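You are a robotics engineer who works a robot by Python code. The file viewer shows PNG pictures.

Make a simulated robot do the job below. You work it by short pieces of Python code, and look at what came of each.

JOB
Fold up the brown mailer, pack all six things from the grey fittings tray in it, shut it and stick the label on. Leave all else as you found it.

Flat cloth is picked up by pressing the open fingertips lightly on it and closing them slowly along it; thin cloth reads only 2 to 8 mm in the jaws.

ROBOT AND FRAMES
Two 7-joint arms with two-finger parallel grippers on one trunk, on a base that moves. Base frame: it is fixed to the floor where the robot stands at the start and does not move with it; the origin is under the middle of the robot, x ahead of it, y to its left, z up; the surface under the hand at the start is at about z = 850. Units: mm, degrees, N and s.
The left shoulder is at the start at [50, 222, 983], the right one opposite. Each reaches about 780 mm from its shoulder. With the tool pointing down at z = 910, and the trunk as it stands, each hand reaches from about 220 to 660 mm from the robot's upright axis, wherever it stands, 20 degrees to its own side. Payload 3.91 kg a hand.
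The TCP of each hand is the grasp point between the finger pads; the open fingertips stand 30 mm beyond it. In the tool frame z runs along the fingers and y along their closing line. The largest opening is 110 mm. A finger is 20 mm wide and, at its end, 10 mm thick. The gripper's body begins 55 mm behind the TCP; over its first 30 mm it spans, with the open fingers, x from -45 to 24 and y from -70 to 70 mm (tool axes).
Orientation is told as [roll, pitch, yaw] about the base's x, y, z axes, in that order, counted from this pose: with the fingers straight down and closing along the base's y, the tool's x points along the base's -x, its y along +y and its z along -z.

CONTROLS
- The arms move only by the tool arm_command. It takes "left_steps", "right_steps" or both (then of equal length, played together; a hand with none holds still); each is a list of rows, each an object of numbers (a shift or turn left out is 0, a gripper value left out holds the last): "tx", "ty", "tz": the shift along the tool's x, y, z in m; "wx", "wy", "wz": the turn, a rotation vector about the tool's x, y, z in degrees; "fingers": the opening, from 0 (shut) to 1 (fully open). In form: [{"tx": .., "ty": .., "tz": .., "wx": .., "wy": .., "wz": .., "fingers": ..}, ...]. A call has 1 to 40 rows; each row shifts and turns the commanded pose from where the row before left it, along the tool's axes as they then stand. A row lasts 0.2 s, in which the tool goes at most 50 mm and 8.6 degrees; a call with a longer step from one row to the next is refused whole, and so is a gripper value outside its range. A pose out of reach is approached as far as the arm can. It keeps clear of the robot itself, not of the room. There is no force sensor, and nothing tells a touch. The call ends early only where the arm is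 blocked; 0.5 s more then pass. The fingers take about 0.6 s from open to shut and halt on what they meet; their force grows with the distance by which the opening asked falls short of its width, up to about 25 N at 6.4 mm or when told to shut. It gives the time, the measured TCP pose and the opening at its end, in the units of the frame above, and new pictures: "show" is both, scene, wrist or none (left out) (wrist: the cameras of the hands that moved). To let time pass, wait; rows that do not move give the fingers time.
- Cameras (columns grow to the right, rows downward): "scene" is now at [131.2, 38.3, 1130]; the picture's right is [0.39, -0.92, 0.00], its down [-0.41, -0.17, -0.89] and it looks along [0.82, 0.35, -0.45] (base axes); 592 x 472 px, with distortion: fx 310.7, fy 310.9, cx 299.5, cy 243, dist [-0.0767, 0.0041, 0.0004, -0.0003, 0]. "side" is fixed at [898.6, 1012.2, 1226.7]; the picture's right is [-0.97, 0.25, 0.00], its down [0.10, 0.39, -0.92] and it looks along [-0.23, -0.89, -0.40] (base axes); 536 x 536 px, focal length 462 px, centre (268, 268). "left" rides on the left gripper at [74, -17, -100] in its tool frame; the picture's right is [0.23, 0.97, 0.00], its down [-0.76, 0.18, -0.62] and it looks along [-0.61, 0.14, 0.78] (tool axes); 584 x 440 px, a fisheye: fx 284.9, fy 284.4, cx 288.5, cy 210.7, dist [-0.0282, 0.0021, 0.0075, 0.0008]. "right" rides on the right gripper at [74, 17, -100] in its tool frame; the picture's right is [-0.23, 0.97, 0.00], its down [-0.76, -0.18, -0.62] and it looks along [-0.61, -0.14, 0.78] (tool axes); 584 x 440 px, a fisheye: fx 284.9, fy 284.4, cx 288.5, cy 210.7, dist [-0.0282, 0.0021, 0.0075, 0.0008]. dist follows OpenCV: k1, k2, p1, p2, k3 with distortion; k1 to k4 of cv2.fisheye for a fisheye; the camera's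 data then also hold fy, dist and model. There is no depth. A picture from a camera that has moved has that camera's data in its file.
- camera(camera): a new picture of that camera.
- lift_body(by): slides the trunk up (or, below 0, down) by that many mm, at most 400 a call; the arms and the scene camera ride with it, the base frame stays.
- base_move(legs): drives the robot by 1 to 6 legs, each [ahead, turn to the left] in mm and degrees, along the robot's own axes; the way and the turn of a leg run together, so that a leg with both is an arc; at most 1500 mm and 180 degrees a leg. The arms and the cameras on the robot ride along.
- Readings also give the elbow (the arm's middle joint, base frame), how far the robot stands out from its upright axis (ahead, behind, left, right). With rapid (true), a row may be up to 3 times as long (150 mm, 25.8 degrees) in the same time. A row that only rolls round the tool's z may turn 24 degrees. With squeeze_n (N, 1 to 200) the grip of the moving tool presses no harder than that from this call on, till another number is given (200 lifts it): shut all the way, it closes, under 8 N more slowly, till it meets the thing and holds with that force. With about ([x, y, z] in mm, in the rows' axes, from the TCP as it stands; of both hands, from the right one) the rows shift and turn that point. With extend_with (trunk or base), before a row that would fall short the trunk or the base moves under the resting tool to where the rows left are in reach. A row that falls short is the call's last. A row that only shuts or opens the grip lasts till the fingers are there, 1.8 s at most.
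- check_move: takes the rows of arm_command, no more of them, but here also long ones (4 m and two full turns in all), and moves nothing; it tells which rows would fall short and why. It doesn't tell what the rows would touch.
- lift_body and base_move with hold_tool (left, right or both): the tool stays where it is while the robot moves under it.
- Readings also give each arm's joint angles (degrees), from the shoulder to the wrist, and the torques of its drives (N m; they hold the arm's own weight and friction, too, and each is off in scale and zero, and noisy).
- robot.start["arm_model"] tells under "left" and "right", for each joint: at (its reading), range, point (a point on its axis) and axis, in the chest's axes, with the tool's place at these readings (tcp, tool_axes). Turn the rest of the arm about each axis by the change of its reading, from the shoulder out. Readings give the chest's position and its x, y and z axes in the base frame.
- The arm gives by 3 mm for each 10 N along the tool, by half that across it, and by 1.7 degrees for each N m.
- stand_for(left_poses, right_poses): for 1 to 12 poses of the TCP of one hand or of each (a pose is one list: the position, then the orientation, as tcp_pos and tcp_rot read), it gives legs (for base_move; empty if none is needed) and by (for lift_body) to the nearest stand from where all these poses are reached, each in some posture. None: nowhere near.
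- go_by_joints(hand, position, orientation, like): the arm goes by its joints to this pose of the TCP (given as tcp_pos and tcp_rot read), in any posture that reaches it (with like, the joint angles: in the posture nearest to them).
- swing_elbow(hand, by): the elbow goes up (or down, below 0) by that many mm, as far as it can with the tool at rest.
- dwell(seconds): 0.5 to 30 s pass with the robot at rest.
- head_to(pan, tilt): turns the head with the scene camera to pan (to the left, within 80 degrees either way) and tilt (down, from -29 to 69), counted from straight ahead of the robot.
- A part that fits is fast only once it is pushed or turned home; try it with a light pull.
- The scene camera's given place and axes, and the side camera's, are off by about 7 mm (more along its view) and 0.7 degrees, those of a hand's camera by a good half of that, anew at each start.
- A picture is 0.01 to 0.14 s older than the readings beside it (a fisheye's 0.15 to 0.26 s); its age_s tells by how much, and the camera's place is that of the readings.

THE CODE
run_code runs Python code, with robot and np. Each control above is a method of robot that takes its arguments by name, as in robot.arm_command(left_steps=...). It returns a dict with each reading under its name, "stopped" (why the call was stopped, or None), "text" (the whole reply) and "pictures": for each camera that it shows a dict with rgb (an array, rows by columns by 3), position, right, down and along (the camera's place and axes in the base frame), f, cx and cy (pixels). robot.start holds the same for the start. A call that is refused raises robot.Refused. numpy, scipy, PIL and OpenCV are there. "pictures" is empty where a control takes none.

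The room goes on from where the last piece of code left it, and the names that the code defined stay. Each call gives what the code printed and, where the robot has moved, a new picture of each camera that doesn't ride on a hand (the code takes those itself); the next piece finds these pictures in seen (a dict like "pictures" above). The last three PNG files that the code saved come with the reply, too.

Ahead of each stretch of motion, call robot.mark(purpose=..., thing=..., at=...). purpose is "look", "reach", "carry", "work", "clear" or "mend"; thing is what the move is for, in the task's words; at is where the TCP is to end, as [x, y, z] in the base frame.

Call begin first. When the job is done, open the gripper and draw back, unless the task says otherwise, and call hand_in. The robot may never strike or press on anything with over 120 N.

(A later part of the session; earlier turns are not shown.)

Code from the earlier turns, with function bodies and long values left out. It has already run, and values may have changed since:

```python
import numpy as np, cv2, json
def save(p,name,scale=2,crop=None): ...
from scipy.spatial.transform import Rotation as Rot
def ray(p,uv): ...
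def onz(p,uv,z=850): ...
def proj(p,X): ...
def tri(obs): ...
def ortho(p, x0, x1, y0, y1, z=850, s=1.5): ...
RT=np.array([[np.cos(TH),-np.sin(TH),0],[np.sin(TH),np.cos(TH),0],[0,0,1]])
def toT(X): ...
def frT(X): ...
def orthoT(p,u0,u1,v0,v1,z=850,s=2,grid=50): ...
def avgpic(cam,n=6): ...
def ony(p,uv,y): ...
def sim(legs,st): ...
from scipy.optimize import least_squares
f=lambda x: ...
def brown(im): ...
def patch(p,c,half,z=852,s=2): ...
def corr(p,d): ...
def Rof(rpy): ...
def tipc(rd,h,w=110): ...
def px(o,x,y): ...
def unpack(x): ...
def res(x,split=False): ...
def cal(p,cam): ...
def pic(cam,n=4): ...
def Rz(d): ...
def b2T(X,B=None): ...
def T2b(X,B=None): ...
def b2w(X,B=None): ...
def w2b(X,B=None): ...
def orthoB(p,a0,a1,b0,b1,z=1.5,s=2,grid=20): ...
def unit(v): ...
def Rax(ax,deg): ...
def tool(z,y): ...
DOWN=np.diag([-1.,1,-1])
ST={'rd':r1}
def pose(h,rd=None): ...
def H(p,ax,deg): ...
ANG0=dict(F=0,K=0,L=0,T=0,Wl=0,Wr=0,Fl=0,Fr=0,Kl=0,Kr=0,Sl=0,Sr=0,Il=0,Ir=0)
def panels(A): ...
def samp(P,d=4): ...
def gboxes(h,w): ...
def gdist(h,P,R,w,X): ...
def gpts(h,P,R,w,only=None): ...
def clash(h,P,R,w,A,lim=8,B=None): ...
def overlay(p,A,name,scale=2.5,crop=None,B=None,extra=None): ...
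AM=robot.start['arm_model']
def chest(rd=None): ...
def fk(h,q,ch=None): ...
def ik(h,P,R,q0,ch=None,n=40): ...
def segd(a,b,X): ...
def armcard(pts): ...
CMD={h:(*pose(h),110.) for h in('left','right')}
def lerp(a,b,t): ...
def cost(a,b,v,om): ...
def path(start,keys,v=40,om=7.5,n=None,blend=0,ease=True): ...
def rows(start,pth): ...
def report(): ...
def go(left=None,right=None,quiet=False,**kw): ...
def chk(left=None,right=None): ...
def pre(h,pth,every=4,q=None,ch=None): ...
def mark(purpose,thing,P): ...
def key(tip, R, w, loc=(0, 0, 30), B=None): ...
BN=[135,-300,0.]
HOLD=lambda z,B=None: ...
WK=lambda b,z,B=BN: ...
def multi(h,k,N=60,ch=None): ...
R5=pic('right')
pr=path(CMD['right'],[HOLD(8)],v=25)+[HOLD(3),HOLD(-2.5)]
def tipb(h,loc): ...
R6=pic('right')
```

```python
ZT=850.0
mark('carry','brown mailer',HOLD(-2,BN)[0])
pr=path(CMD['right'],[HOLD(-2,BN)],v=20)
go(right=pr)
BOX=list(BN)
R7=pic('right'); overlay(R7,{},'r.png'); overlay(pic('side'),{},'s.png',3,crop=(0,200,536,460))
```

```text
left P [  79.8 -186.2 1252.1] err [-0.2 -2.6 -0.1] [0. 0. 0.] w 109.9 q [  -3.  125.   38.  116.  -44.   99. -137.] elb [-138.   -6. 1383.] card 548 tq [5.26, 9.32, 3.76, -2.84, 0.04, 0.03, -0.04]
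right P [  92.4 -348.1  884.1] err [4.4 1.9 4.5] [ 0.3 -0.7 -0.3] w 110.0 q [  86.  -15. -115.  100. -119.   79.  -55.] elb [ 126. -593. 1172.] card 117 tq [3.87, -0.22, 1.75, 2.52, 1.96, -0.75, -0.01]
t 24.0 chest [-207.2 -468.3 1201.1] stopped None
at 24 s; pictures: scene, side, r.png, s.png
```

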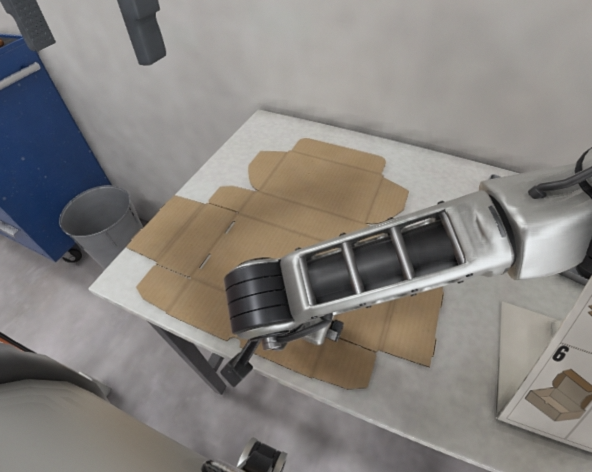

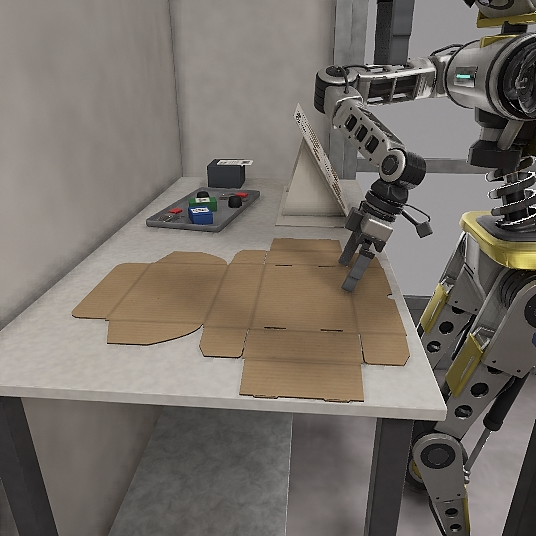

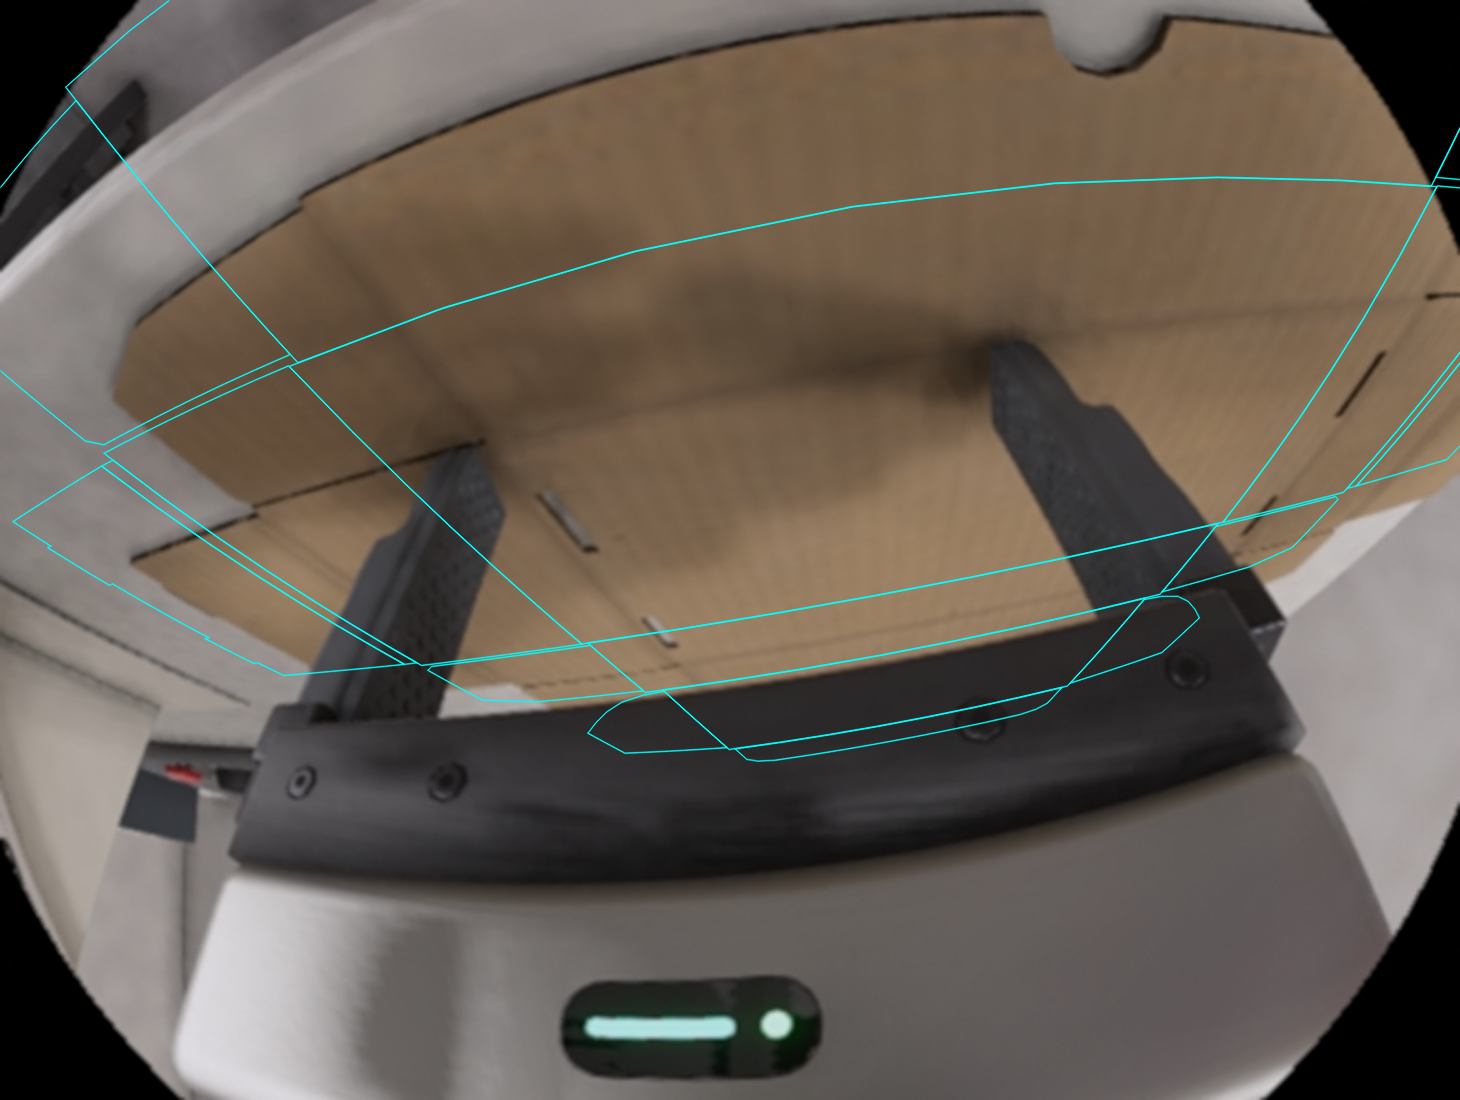

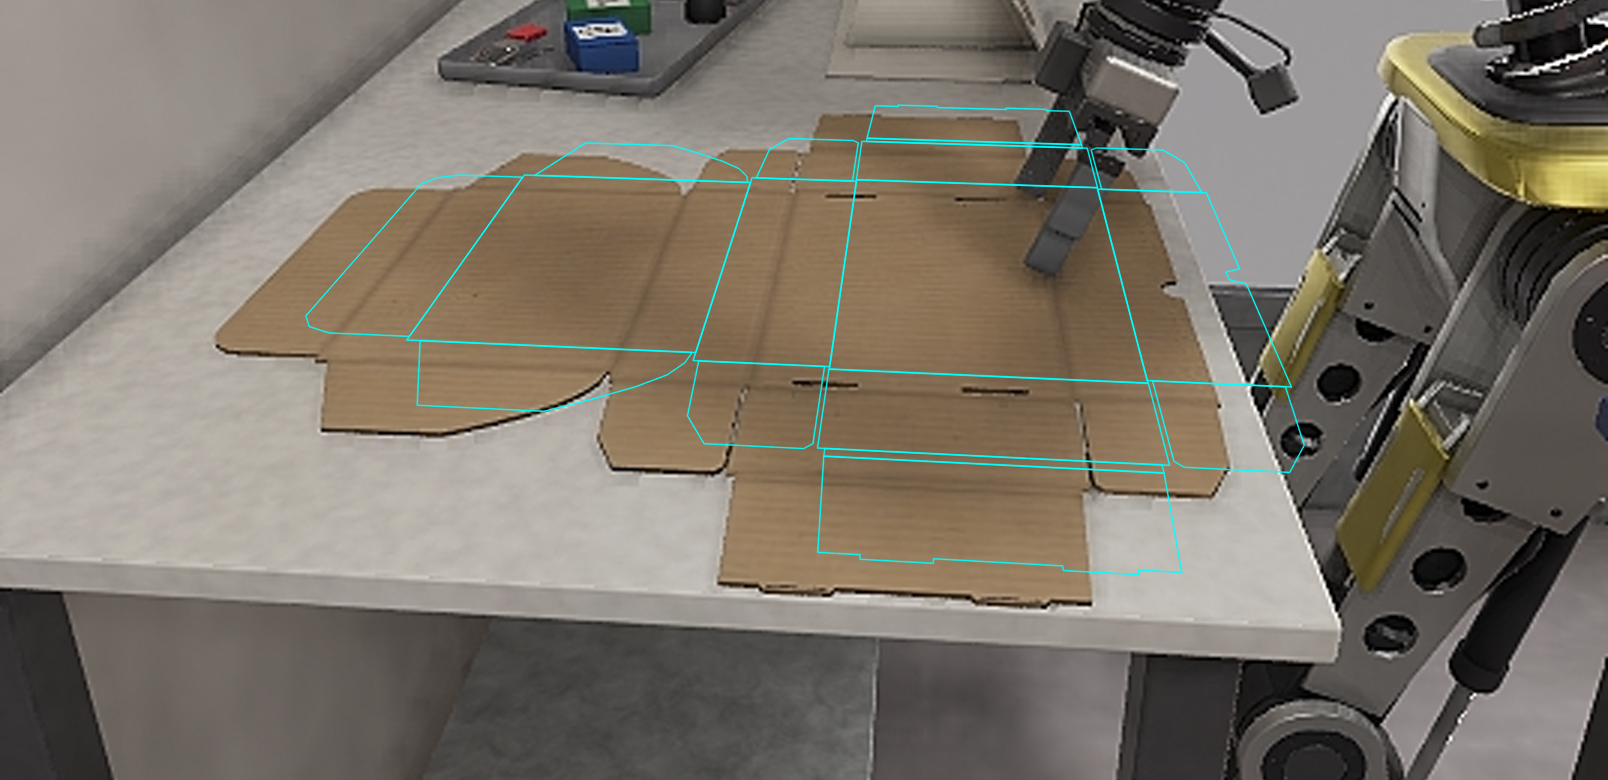

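```python
from scipy.ndimage import map_coordinates
from matplotlib.path import Path as MPath
```

```text
Traceback (most recent call last):
  File "code21", line 3, in <module>
    from matplotlib.path import Path as MPath
ModuleNotFoundError: No module named 'matplotlib'
at 24 s; pictures: none, as the robot has not moved
```

```python
from scipy.ndimage import map_coordinates
def inpoly(Q,X):
    n=unit(np.cross(Q[1]-Q[0],Q[2]-Q[1])); e1=unit(Q[1]-Q[0]); e2=np.cross(n,e1)
    q=np.c_[(Q-Q[0])@e1,(Q-Q[0])@e2]; x=np.c_[(X-Q[0])@e1,(X-Q[0])@e2]; ins=np.zeros(len(X),bool)
    for i in range(len(q)):
        a,b=q[i],q[i-1]
        ins^=((a[1]>x[:,1])!=(b[1]>x[:,1]))&(x[:,0]<(b[0]-a[0])*(x[:,1]-a[1])/(b[1]-a[1]+1e-12)+a[0])
    return ins
def hidden(PN,o,X,own):
    hid=np.zeros(len(X),bool)
    for n,Q in PN.items():
        nn=unit(np.cross(Q[1]-Q[0],Q[2]-Q[1])); D=X-o; den=D@nn; t=((Q[0]-o)@nn)/np.where(np.abs(den)<1e-9,1e-9,den)
        hid|=(t>0)&((1-t)*np.linalg.norm(D,axis=1)>4)&inpoly(Q,o+D*t[:,None])&(own!=n)
    return hid
def armhid(o,X,rd=None):
    rd=rd or ST['rd']; hid=np.zeros(len(X),bool)
    for h in('left','right'):
        P,R=pose(h,rd); w=rd[h+'_grip_width']; oo=(o-P)@R; D=(X-P)@R-oo
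        for n,(c,e) in gboxes(h,w).items():
            c=np.array(c);e=np.array(e)+2
            if n in('cam','brk') and np.linalg.norm(o-P)<140: continue
            t1=(c-e-oo)/(D+1e-9);t2=(c+e-oo)/(D+1e-9); a=np.minimum(t1,t2).max(1);b=np.maximum(t1,t2).min(1); hid|=(a<b)&(a<1)&(b>0)
        pts=fk(h,rd[h+'_joint angles'])[2]
        for i,j,r in((1,3,55),(3,5,52)):
            for t in np.linspace(0,1,10):
                c=pts[i]+(pts[j]-pts[i])*t; D=X-o; s=np.clip(((c-o)@D.T)/(D*D).sum(1),0,1); hid|=np.linalg.norm(o+D*s[:,None]-c,axis=1)<r
    return hid
FREE={'F':[2,6],'T':[1,2,3,4,5,6,7],'Fl':[2,3,4],'Fr':[2,3,4],'Kl':[2,3,4],'Kr':[2,3,4],'Wl':[1,2,3,4,5,6],'Wr':[1,2,3,4,5,6],'Il':[1,2,4,6,8,10,11],'Ir':[1,2,4,6,8,10,11]}
def fit(pics,A,free,box=True,B=None,rng=(10,6,3,3),edges=None,verbose=True):
    A={**ANG0,**A}; B=list(BOX if B is None else B); edges=edges or FREE
    x=np.r_[B if box else [],[A[k] for k in free]]; x0=x.copy()
    def un(x): return ({**A,**dict(zip(free,x[3*box:]))},list(x[:3]) if box else B)
    PN=panels(A); idx=[]
    for n,es in edges.items():
        Q=PN[n]
        for e in es:
            L=np.linalg.norm(Q[(e+1)%len(Q)]-Q[e]); m=max(1,int(L/6)); idx+=[(n,e,(e+1)%len(Q),(j+.5)/m) for j in range(m)]
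    own=np.array([i[0] for i in idx])
    def pts(x,tan=False):
        a,b=un(x); PN=panels(a); X=np.array([PN[n][i]*(1-t)+PN[n][j]*t for n,i,j,t in idx])
        if tan: return X,np.array([unit(PN[n][j]-PN[n][i]) for n,i,j,t in idx]),PN,b
        return b2w(X,b)
    brs=[cv2.GaussianBlur(brown(p['rgb']),(0,0),.7) for p in pics]; grs=[cv2.GaussianBlur(np.log(p['rgb'].astype(np.float32).mean(2)+20),(0,0),.7) for p in pics]
    for r in rng:
        X,Tn,PN,b=pts(x,True); M=[]
        for p,br,gr in zip(pics,brs,grs):
            uv=proj(p,b2w(X,b)); d=proj(p,b2w(X+Tn,b))-uv; nr=np.c_[-d[:,1],d[:,0]]/np.linalg.norm(d,axis=1)[:,None]
            ok=~hidden(PN,w2b(p['position'],b),X,own)&~armhid(toT(p['position']),b2T(X,b))&((b2w(X,b)-p['position'])@p['along']>20)&(uv>8).all(1)&(uv<np.array(br.shape[::-1])-8).all(1)
            if p.get('model')=='fisheye': ok&=np.hypot(uv[:,0]-p['cx'],uv[:,1]-p['cy'])<290
            s=np.arange(-r-1,r+1.01,.25); S=uv[:,None]+s[None,:,None]*nr[:,None]
            g=np.abs(np.gradient(map_coordinates(br,[S[...,1],S[...,0]],order=1,mode='nearest'),axis=1))*4+0.06*np.abs(np.gradient(map_coordinates(gr,[S[...,1],S[...,0]],order=1,mode='nearest'),axis=1))*4
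            g=cv2.GaussianBlur(g,(5,1),1); k=g.argmax(1); ok&=(g.max(1)>0.008)&(np.abs(s[k])<r+.5)
            M.append((p,ok,(uv+s[k][:,None]*nr)[ok],nr[ok]))
        def rs(x):
            W=pts(x); return np.concatenate([((proj(p,W[ok])-t)*nr).sum(1) for p,ok,t,nr in M if ok.any()]+[(x-x0)*0.02])
        so=least_squares(rs,x,loss='cauchy',f_scale=max(.7,r/4),max_nfev=15); x=so.x
    a,b=un(x)
    if verbose: print('fit box',np.round(b,1),{k:round(a[k],1) for k in free},'n',[int(m[1].sum()) for m in M],'med',np.median(np.abs(so.fun)).round(2))
    return a,b
Sd=pic('side');Sc=pic('scene')
_,BOX=fit([Sd,Sc,R7],{},[],B=[173,-280,-1],rng=(15,10,6,3,3))
overlay(R7,{},'r.png',2); overlay(Sd,{},'s.png',3,crop=(0,200,536,460))
```

```text
fit box [ 174.9 -274.8    0.1] {} n [315, 234, 75] med 0.25
at 24 s; pictures: r.png, s.png
```

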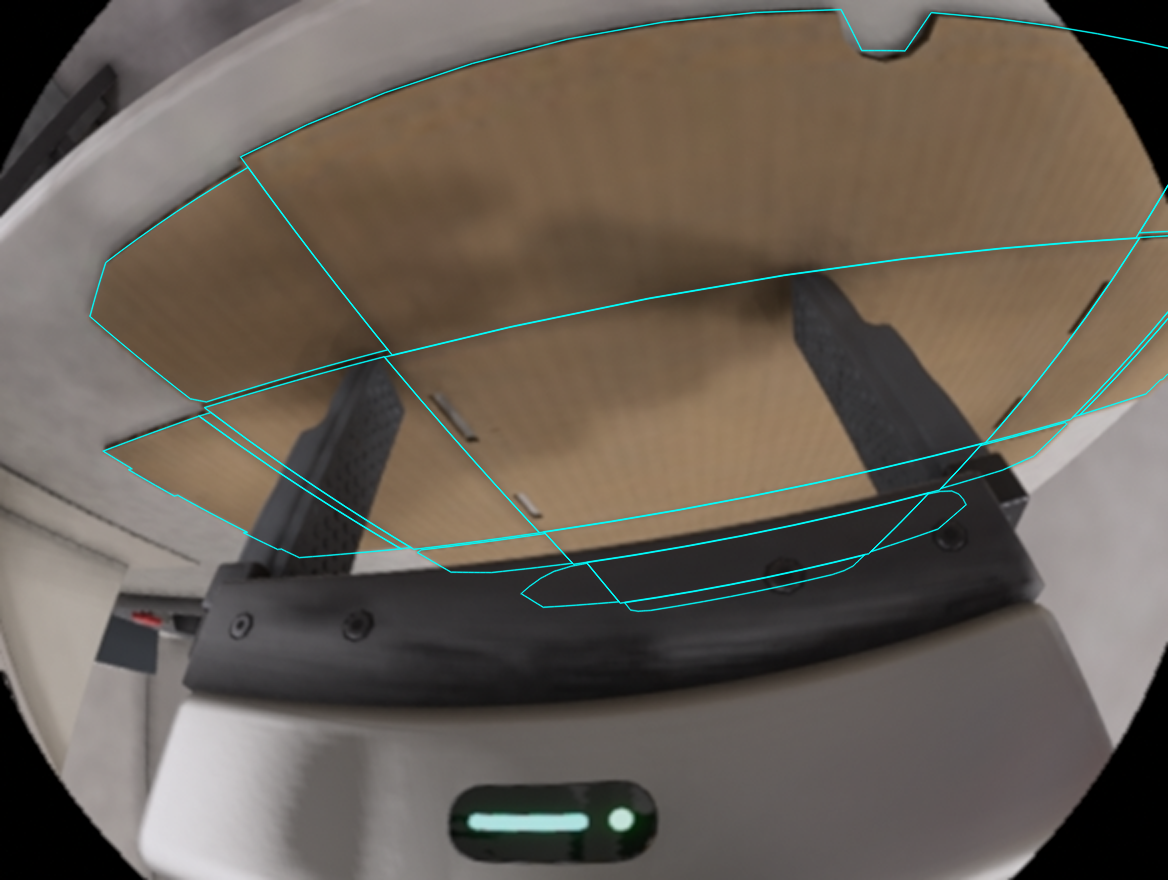

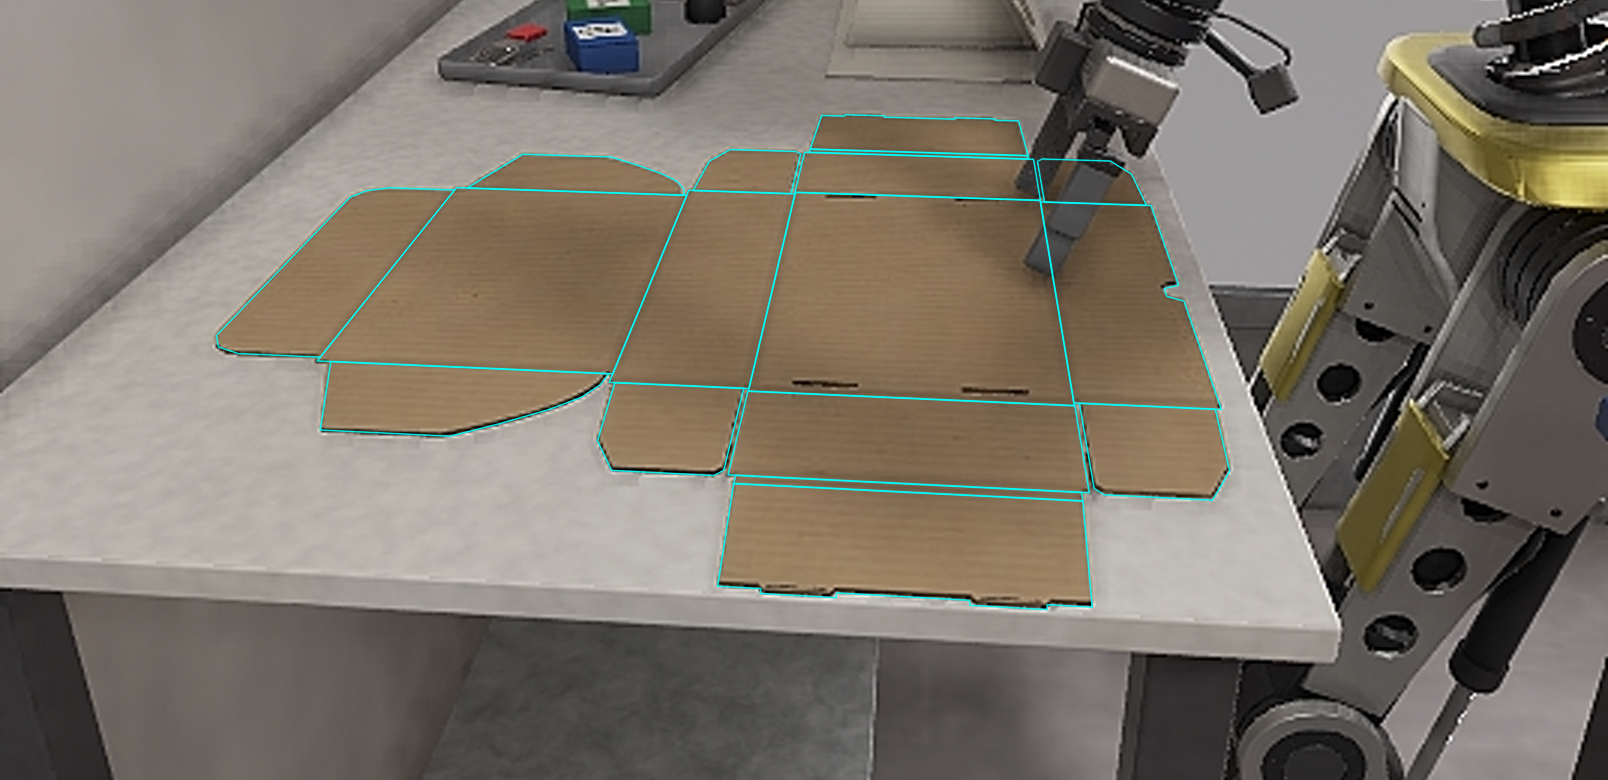

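```python
def hold(a,b,z,tilt=0,w=110,B=None): return key((a,b,z),Rax((0,1,0),-tilt)@DOWN,w,(10,0,30),B)
mark('mend','brown mailer',hold(-35,-45,-2,0,B=BN)[0])
k0=CMD['right']; up=(k0[0]+[3,1,14],k0[1],110)
pr=path(k0,[up,hold(-35,-45,14),hold(-35,-45,6)],blend=1,om=6)+[hold(-35,-45,-1.5)]
pr+=path(pr[-1],[hold(-35,-45,-1.5,B=BN)],v=14)
go(right=pr)
Sd=pic('side');Sc=pic('scene');R7=pic('right')
_,BOX=fit([Sd,Sc,R7],{},[],B=[143,-295,0],rng=(15,10,6,3,3))
print(tipb('right',(10,60,30)),tipb('right',(10,-60,30)))
overlay(Sd,{},'s.png',3,crop=(0,200,536,460))
```

```text
left P [  79.8 -186.1 1252.1] err [-0.3 -2.5 -0.1] [0. 0. 0.] w 109.9 q [  -3.  125.   38.  116.  -44.   99. -137.] elb [-138.   -6. 1383.] card 548 tq [5.33, 9.53, 3.83, -2.93, 0.01, 0.01, -0.02]
right P [ 112.7 -342.9  882.7] err [2.7 2.1 4.2] [ 0.1 -0.5  0.2] w 109.6 q [  81.   -9. -107.   86.  -98.   74.  -82.] elb [ 132. -618. 1153.] card 92 tq [6.54, -0.37, 2.43, 2.33, 1.1, -0.05, 0.22]
t 26.6 chest [-207.1 -468.3 1201.1] stopped None
fit box [ 163.  -281.3    0.3] {} n [305, 218, 48] med 0.25
[-60.2  -1.3   2.7] [ -60.4 -121.3    2.5]
at 27 s; pictures: scene, side, s.png
```

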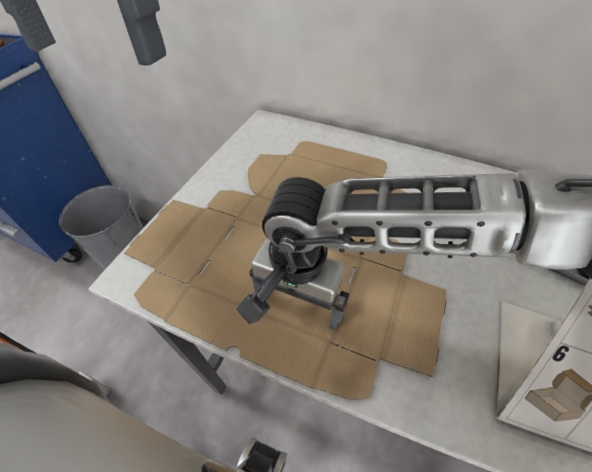

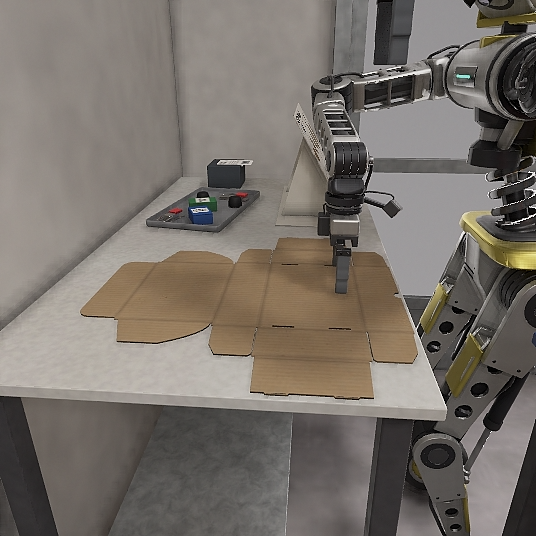

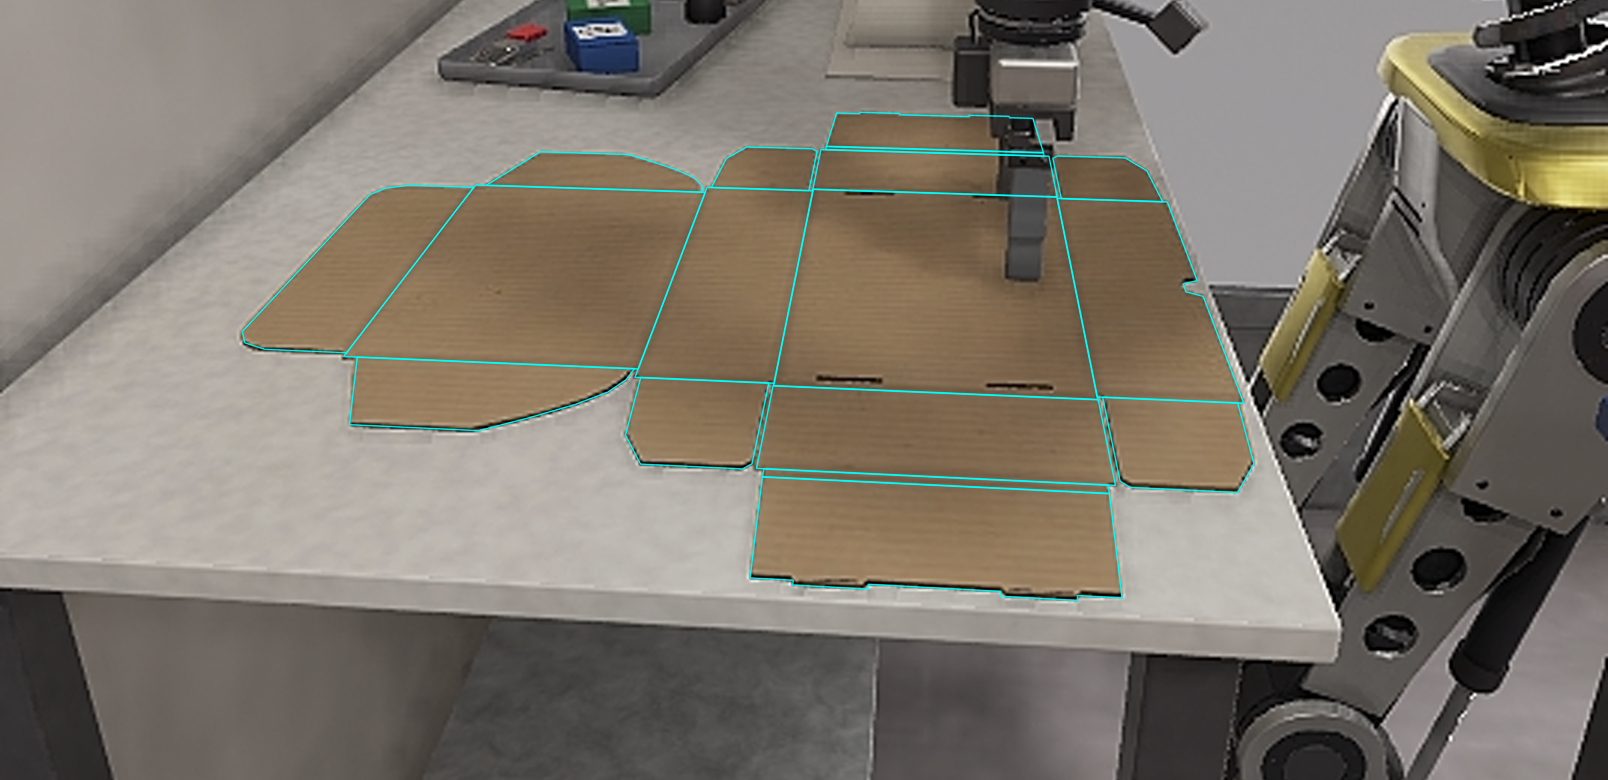

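```python
Rw0=Rax((1,0,0),-3)@Rax((0,1,0),-10)@DOWN
WK=lambda b,z:key((229,b,z),Rw0,110,(10,55,30))
qs=[95,31,-115,49,110,-72,12]
q,e,pts=ik('left',*WK(192,100)[:2],qs); print(q.round(),e,pts[3])
pre('left',path(WK(192,100),[WK(181,0)]),q=q)
def rpy(R): return Rot.from_matrix(RT@R@DOWN).as_euler('xyz',degrees=True)
def gobj(h,k,like):
    rd=robot.go_by_joints(hand=h,position=frT(k[0]).tolist(),orientation=rpy(k[1]).tolist(),like=[float(x) for x in like]); ST['rd']=rd; CMD[h]=(k[0],k[1],CMD[h][2]); report(); return rd
mark('reach','brown mailer (lid wing)',WK(186,2)[0])
gobj('left',WK(192,100),q)
L8=pic('left'); overlay(L8,{},'l.png',2)
```

```text
[  98.   37. -114.   56.  107.  -67.   15.] 0.0502749184233718 [  84.9  -77.9 1227.2]
0 [ 396. -143.  967.] q [  96.   36. -114.   55.  106.  -66.   16.] e 0.0 elb [  87.  -79. 1218.] card 544
3 [ 396. -152.  884.] q [  85.   33. -112.   49.  104.  -58.   14.] e 0.0 elb [  96.  -96. 1171.] card 532
left P [ 395.8 -142.1  984.5] err [-0.1 -0.7  0.4] [ 0.  -0.   0.2] w 109.9 q [  96.   37. -111.   56.  104.  -68.   16.] elb [  85.  -76. 1221.] card 547 tq [16.21, -0.42, 4.84, -0.92, 0.03, 0.15, -0.04]
right P [ 112.5 -343.2  883.5] err [2.5 1.8 5. ] [ 0.  -0.3  0.3] w 109.7 q [  80.   -9. -106.   86.  -99.   75.  -82.] elb [ 132. -618. 1153.] card 91 tq [7.24, -0.56, 2.94, 2.0, 0.82, -0.2, 0.15]
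t 32.1 chest [-206.3 -467.8 1204.9] stopped None
at 32 s; pictures: scene, side, l.png
```

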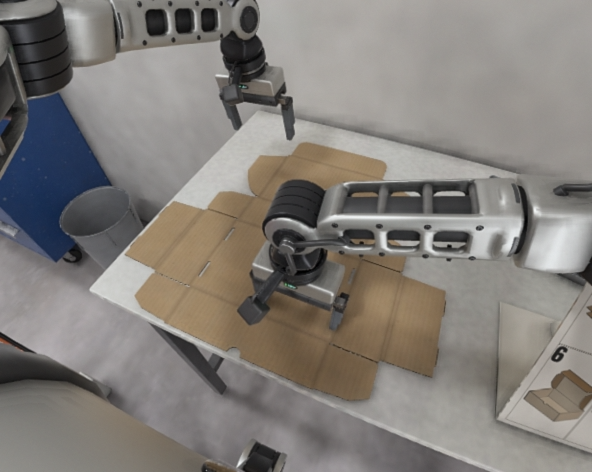

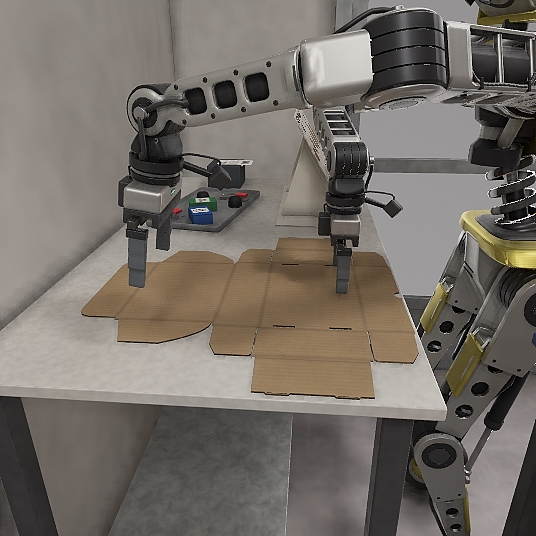

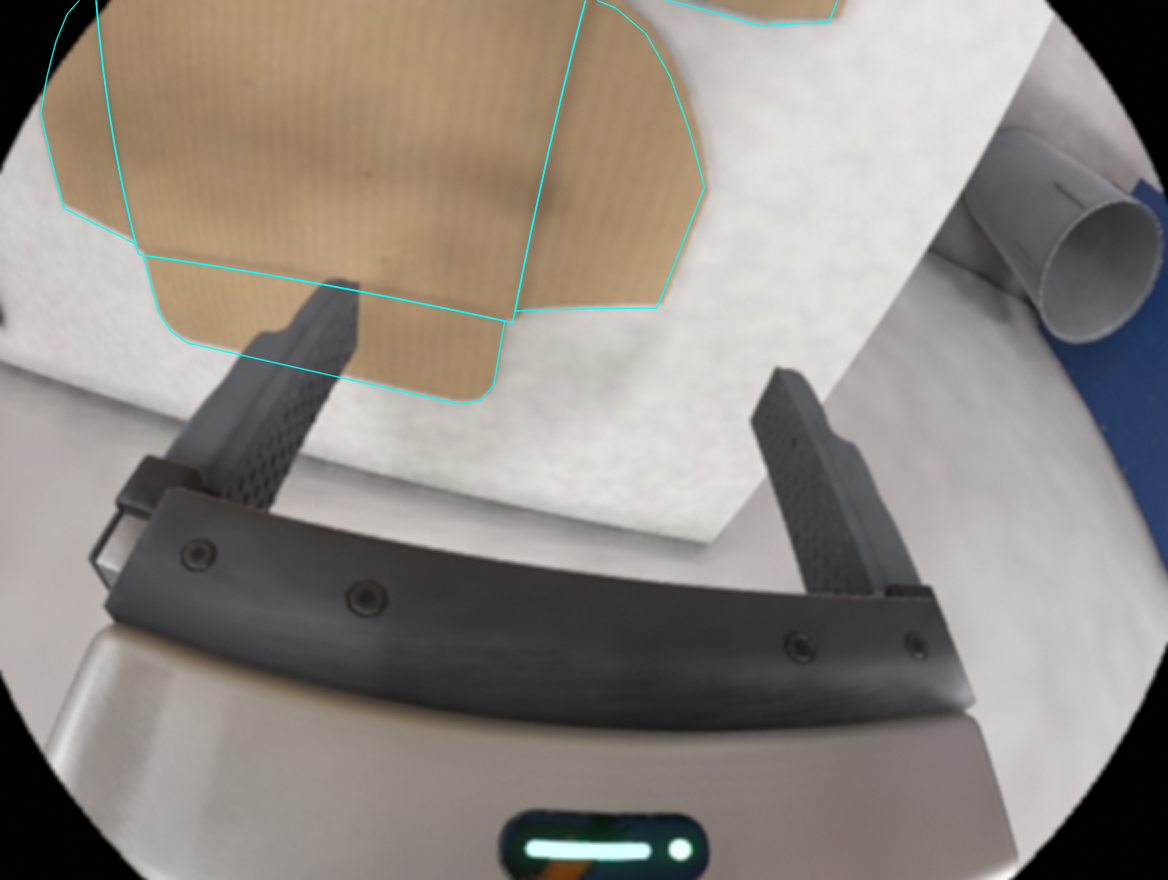

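```python
RH=lambda z,tilt=0:hold(-60.3,-61,z,tilt)
pl=path(CMD['left'],[WK(188,10)],v=35)+[WK(187,3),WK(187,0.2)]
pr=path(CMD['right'],[RH(-6)],n=3)
go(left=pl,right=pr)
print(tipb('left',(10,55,30)),tipb('left',(10,65,30)))
L8=pic('left'); overlay(L8,{},'l.png',6,crop=(300,110,480,260))
```

```text
left P [ 398.1 -146.9  884.9] err [ 2.1 -0.5  0.6] [ 0.  -0.1  0.1] w 109.9 q [  84.   32. -112.   47.  105.  -58.   13.] elb [  98.  -99. 1173.] card 536 tq [15.73, 0.14, 3.97, -0.64, 0.09, 0.11, 0.02]
right P [ 112.7 -343.3  883.4] err [-0.2 -0.7  9.4] [-0.1  0.1 -0.1] w 109.7 q [  80.   -9. -106.   86.  -99.   75.  -82.] elb [ 134. -619. 1152.] card 91 tq [5.91, -1.31, 1.55, -0.51, -0.58, -1.54, 0.08]
t 34.3 chest [-207.5 -468.4 1204.3] stopped None
[231.1 186.5   0.8] [231.1 196.5   0.3]
at 34 s; pictures: scene, side, l.png
```

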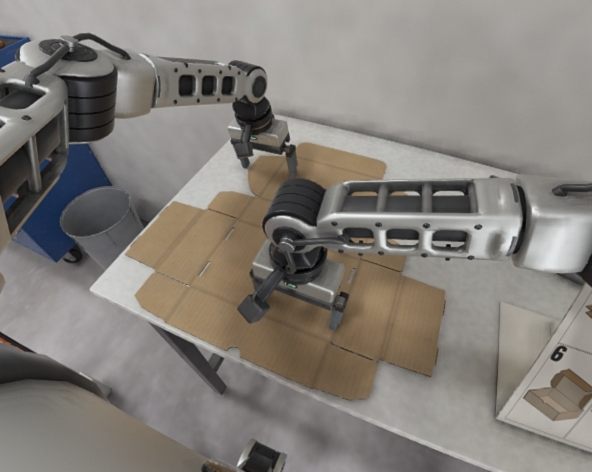

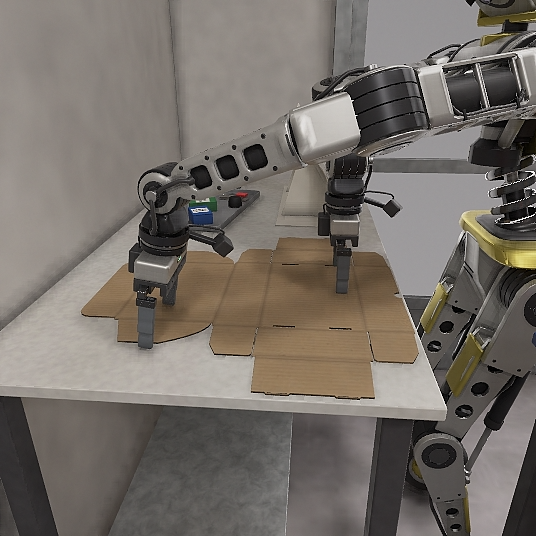

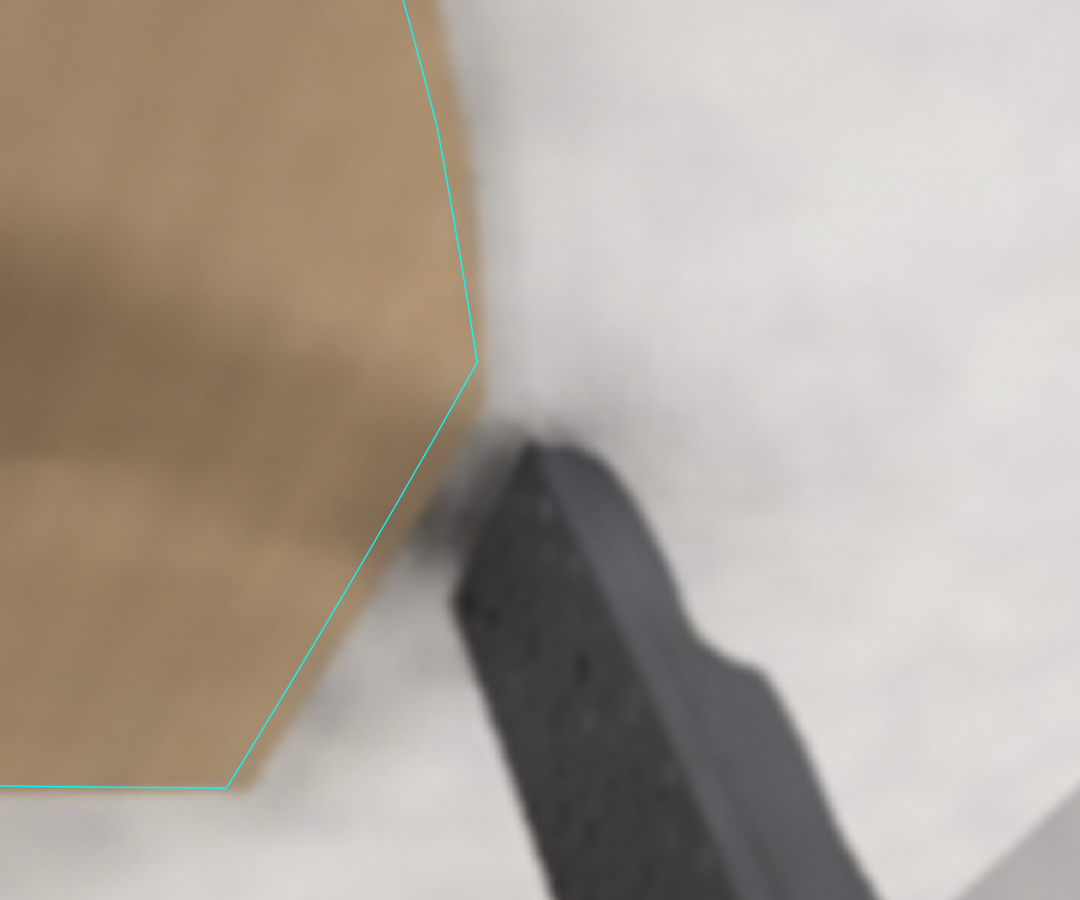

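```python
mark('work','brown mailer (back wall and lid)',WK(172,22)[0])
arc=lambda th,r:WK(117+r*np.cos(np.radians(th)),-0.4+r*np.sin(np.radians(th)))
pl=[WK(183,-0.4),WK(180,-0.4),WK(178,-0.4)]+[arc(t,r) for t,r in((2,60.7),(5,60.5),(10,60.5),(16,60.5),(21,60.5))]
go(left=pl)
print(tipb('left',(10,55,30)))
L8=pic('left'); overlay(L8,{'Wl':21},'l.png',2.5); Sd=pic('side'); overlay(Sd,{'Wl':21},'s.png',6,crop=(60,230,300,400))
```

```text
left P [ 397.1 -155.7  904.8] err [ 1.1  4.3 -0.6] [ 0.5 -0.3 -0.2] w 109.9 q [  87.   33. -112.   52.  102.  -60.   16.] elb [  94.  -91. 1186.] card 529 tq [15.75, -4.77, 5.61, 0.76, 1.67, 0.03, 0.08]
right P [ 113.  -343.2  883.4] err [ 0.  -0.6  9.4] [-0.2  0.1 -0.3] w 109.7 q [  80.   -9. -106.   86.  -99.   75.  -82.] elb [ 136. -619. 1151.] card 91 tq [5.68, -1.77, 1.64, -0.67, -0.64, -1.62, -0.12]
t 36.4 chest [-207.3 -467.9 1204.3] stopped None
[230.5 178.1  21.2]
at 36 s; pictures: scene, side, l.png, s.png
```

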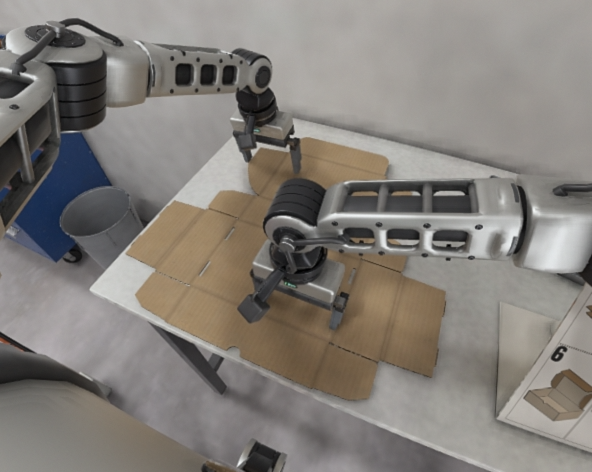

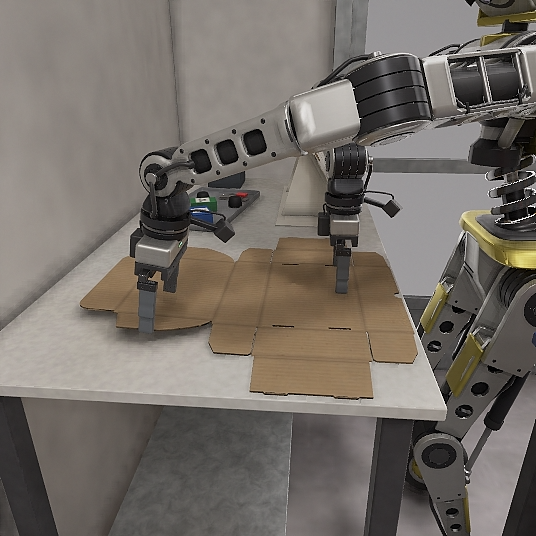

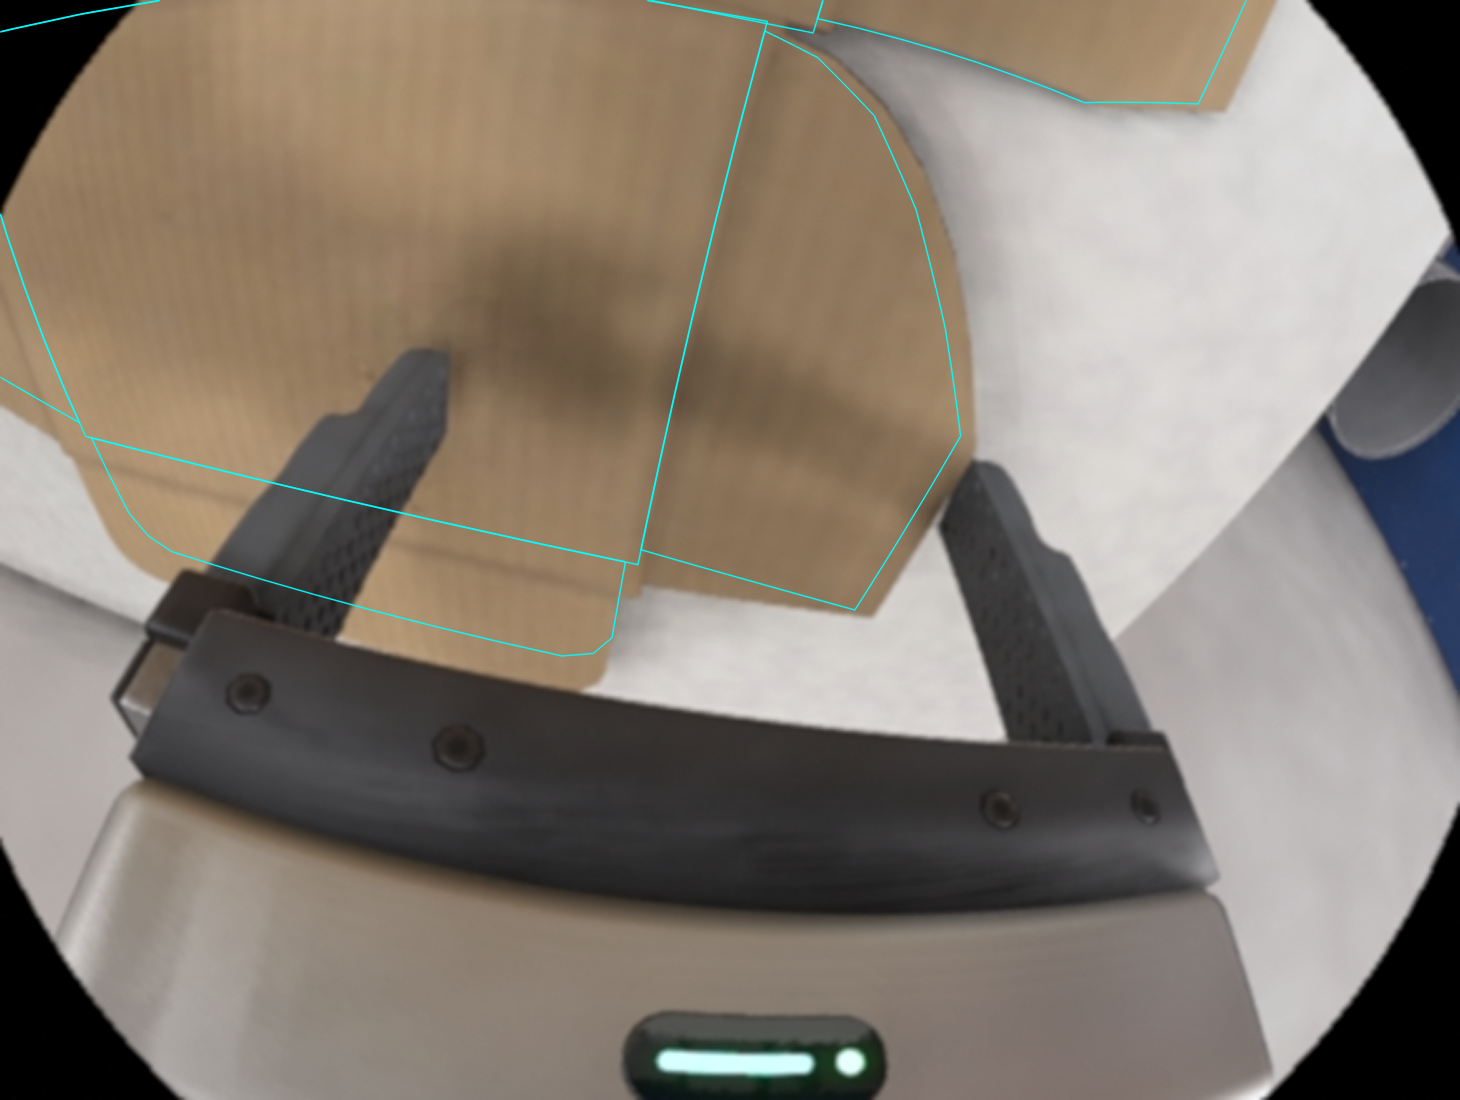

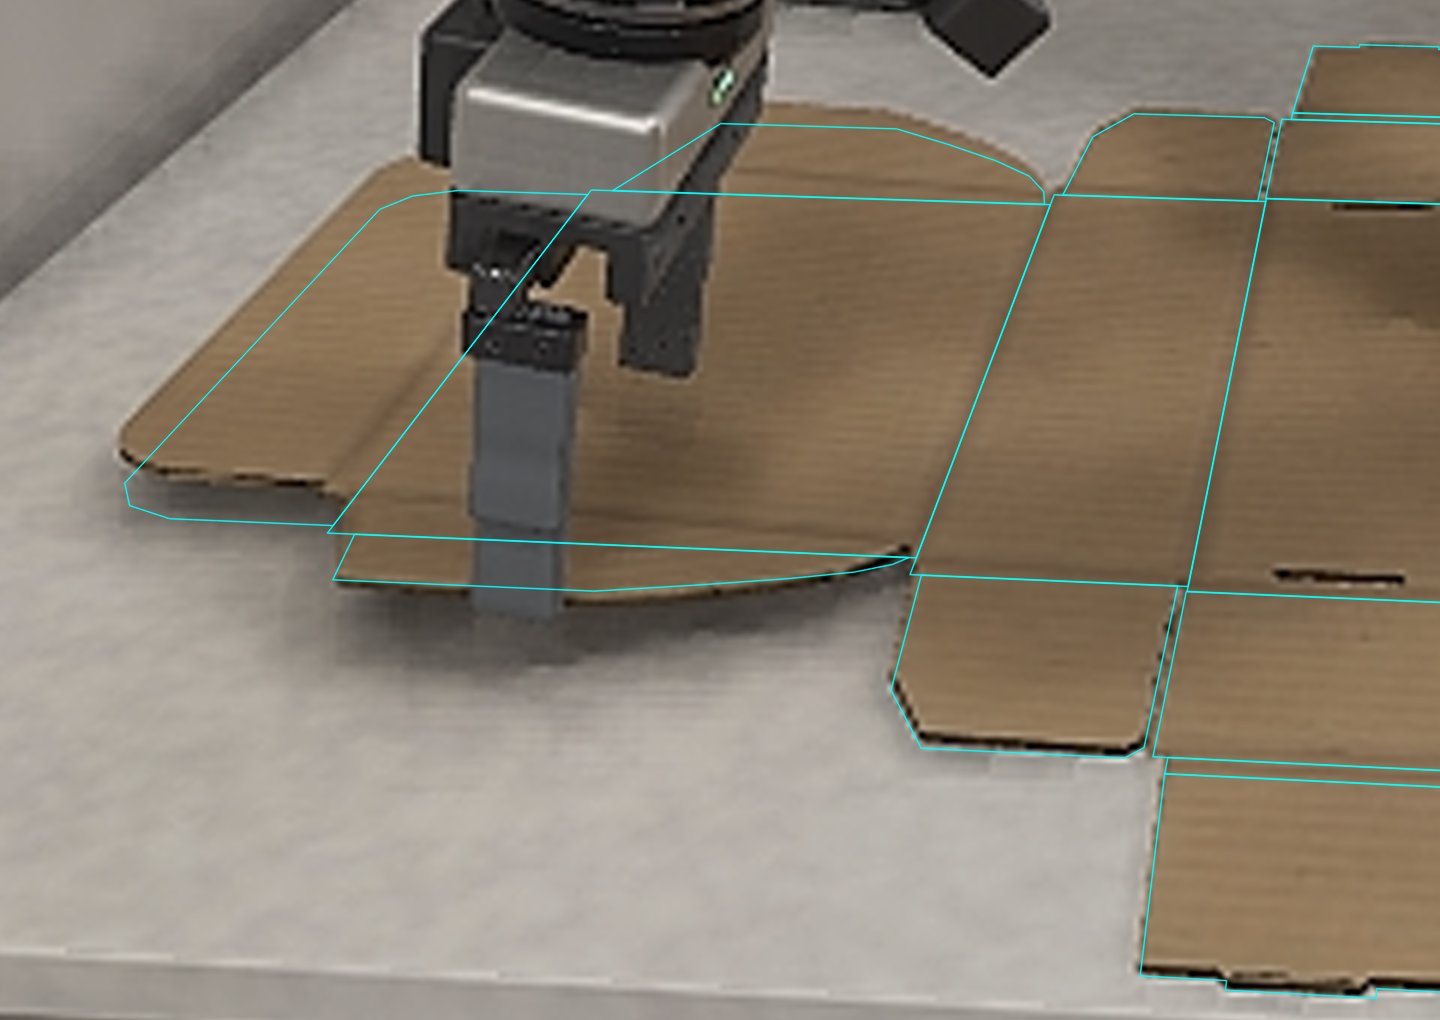

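```python
Sc=pic('scene');R7=pic('right')
A,BOX2=fit([Sd,Sc,L8,R7],{'Wl':11,'L':4,'K':1},['Wl','L','K','T','Wr'],rng=(6,4,3,3))
overlay(L8,A,'l.png',2,B=BOX2)
print(panels(A)['Wl'][5:7],BOX)
```

```text
fit box [ 162.7 -281.7    0.1] {'Wl': np.float64(11.0), 'L': np.float64(1.7), 'K': np.float64(2.0), 'T': np.float64(-2.1), 'Wr': np.float64(-1.2)} n [252, 220, 37, 53] med 0.25
[[220.  179.8  20.1]
 [284.9 179.8  24.3]] [np.float64(162.9794718382532), np.float64(-281.3007669445654), np.float64(0.28442970879861623)]
at 36 s; pictures: l.png
```

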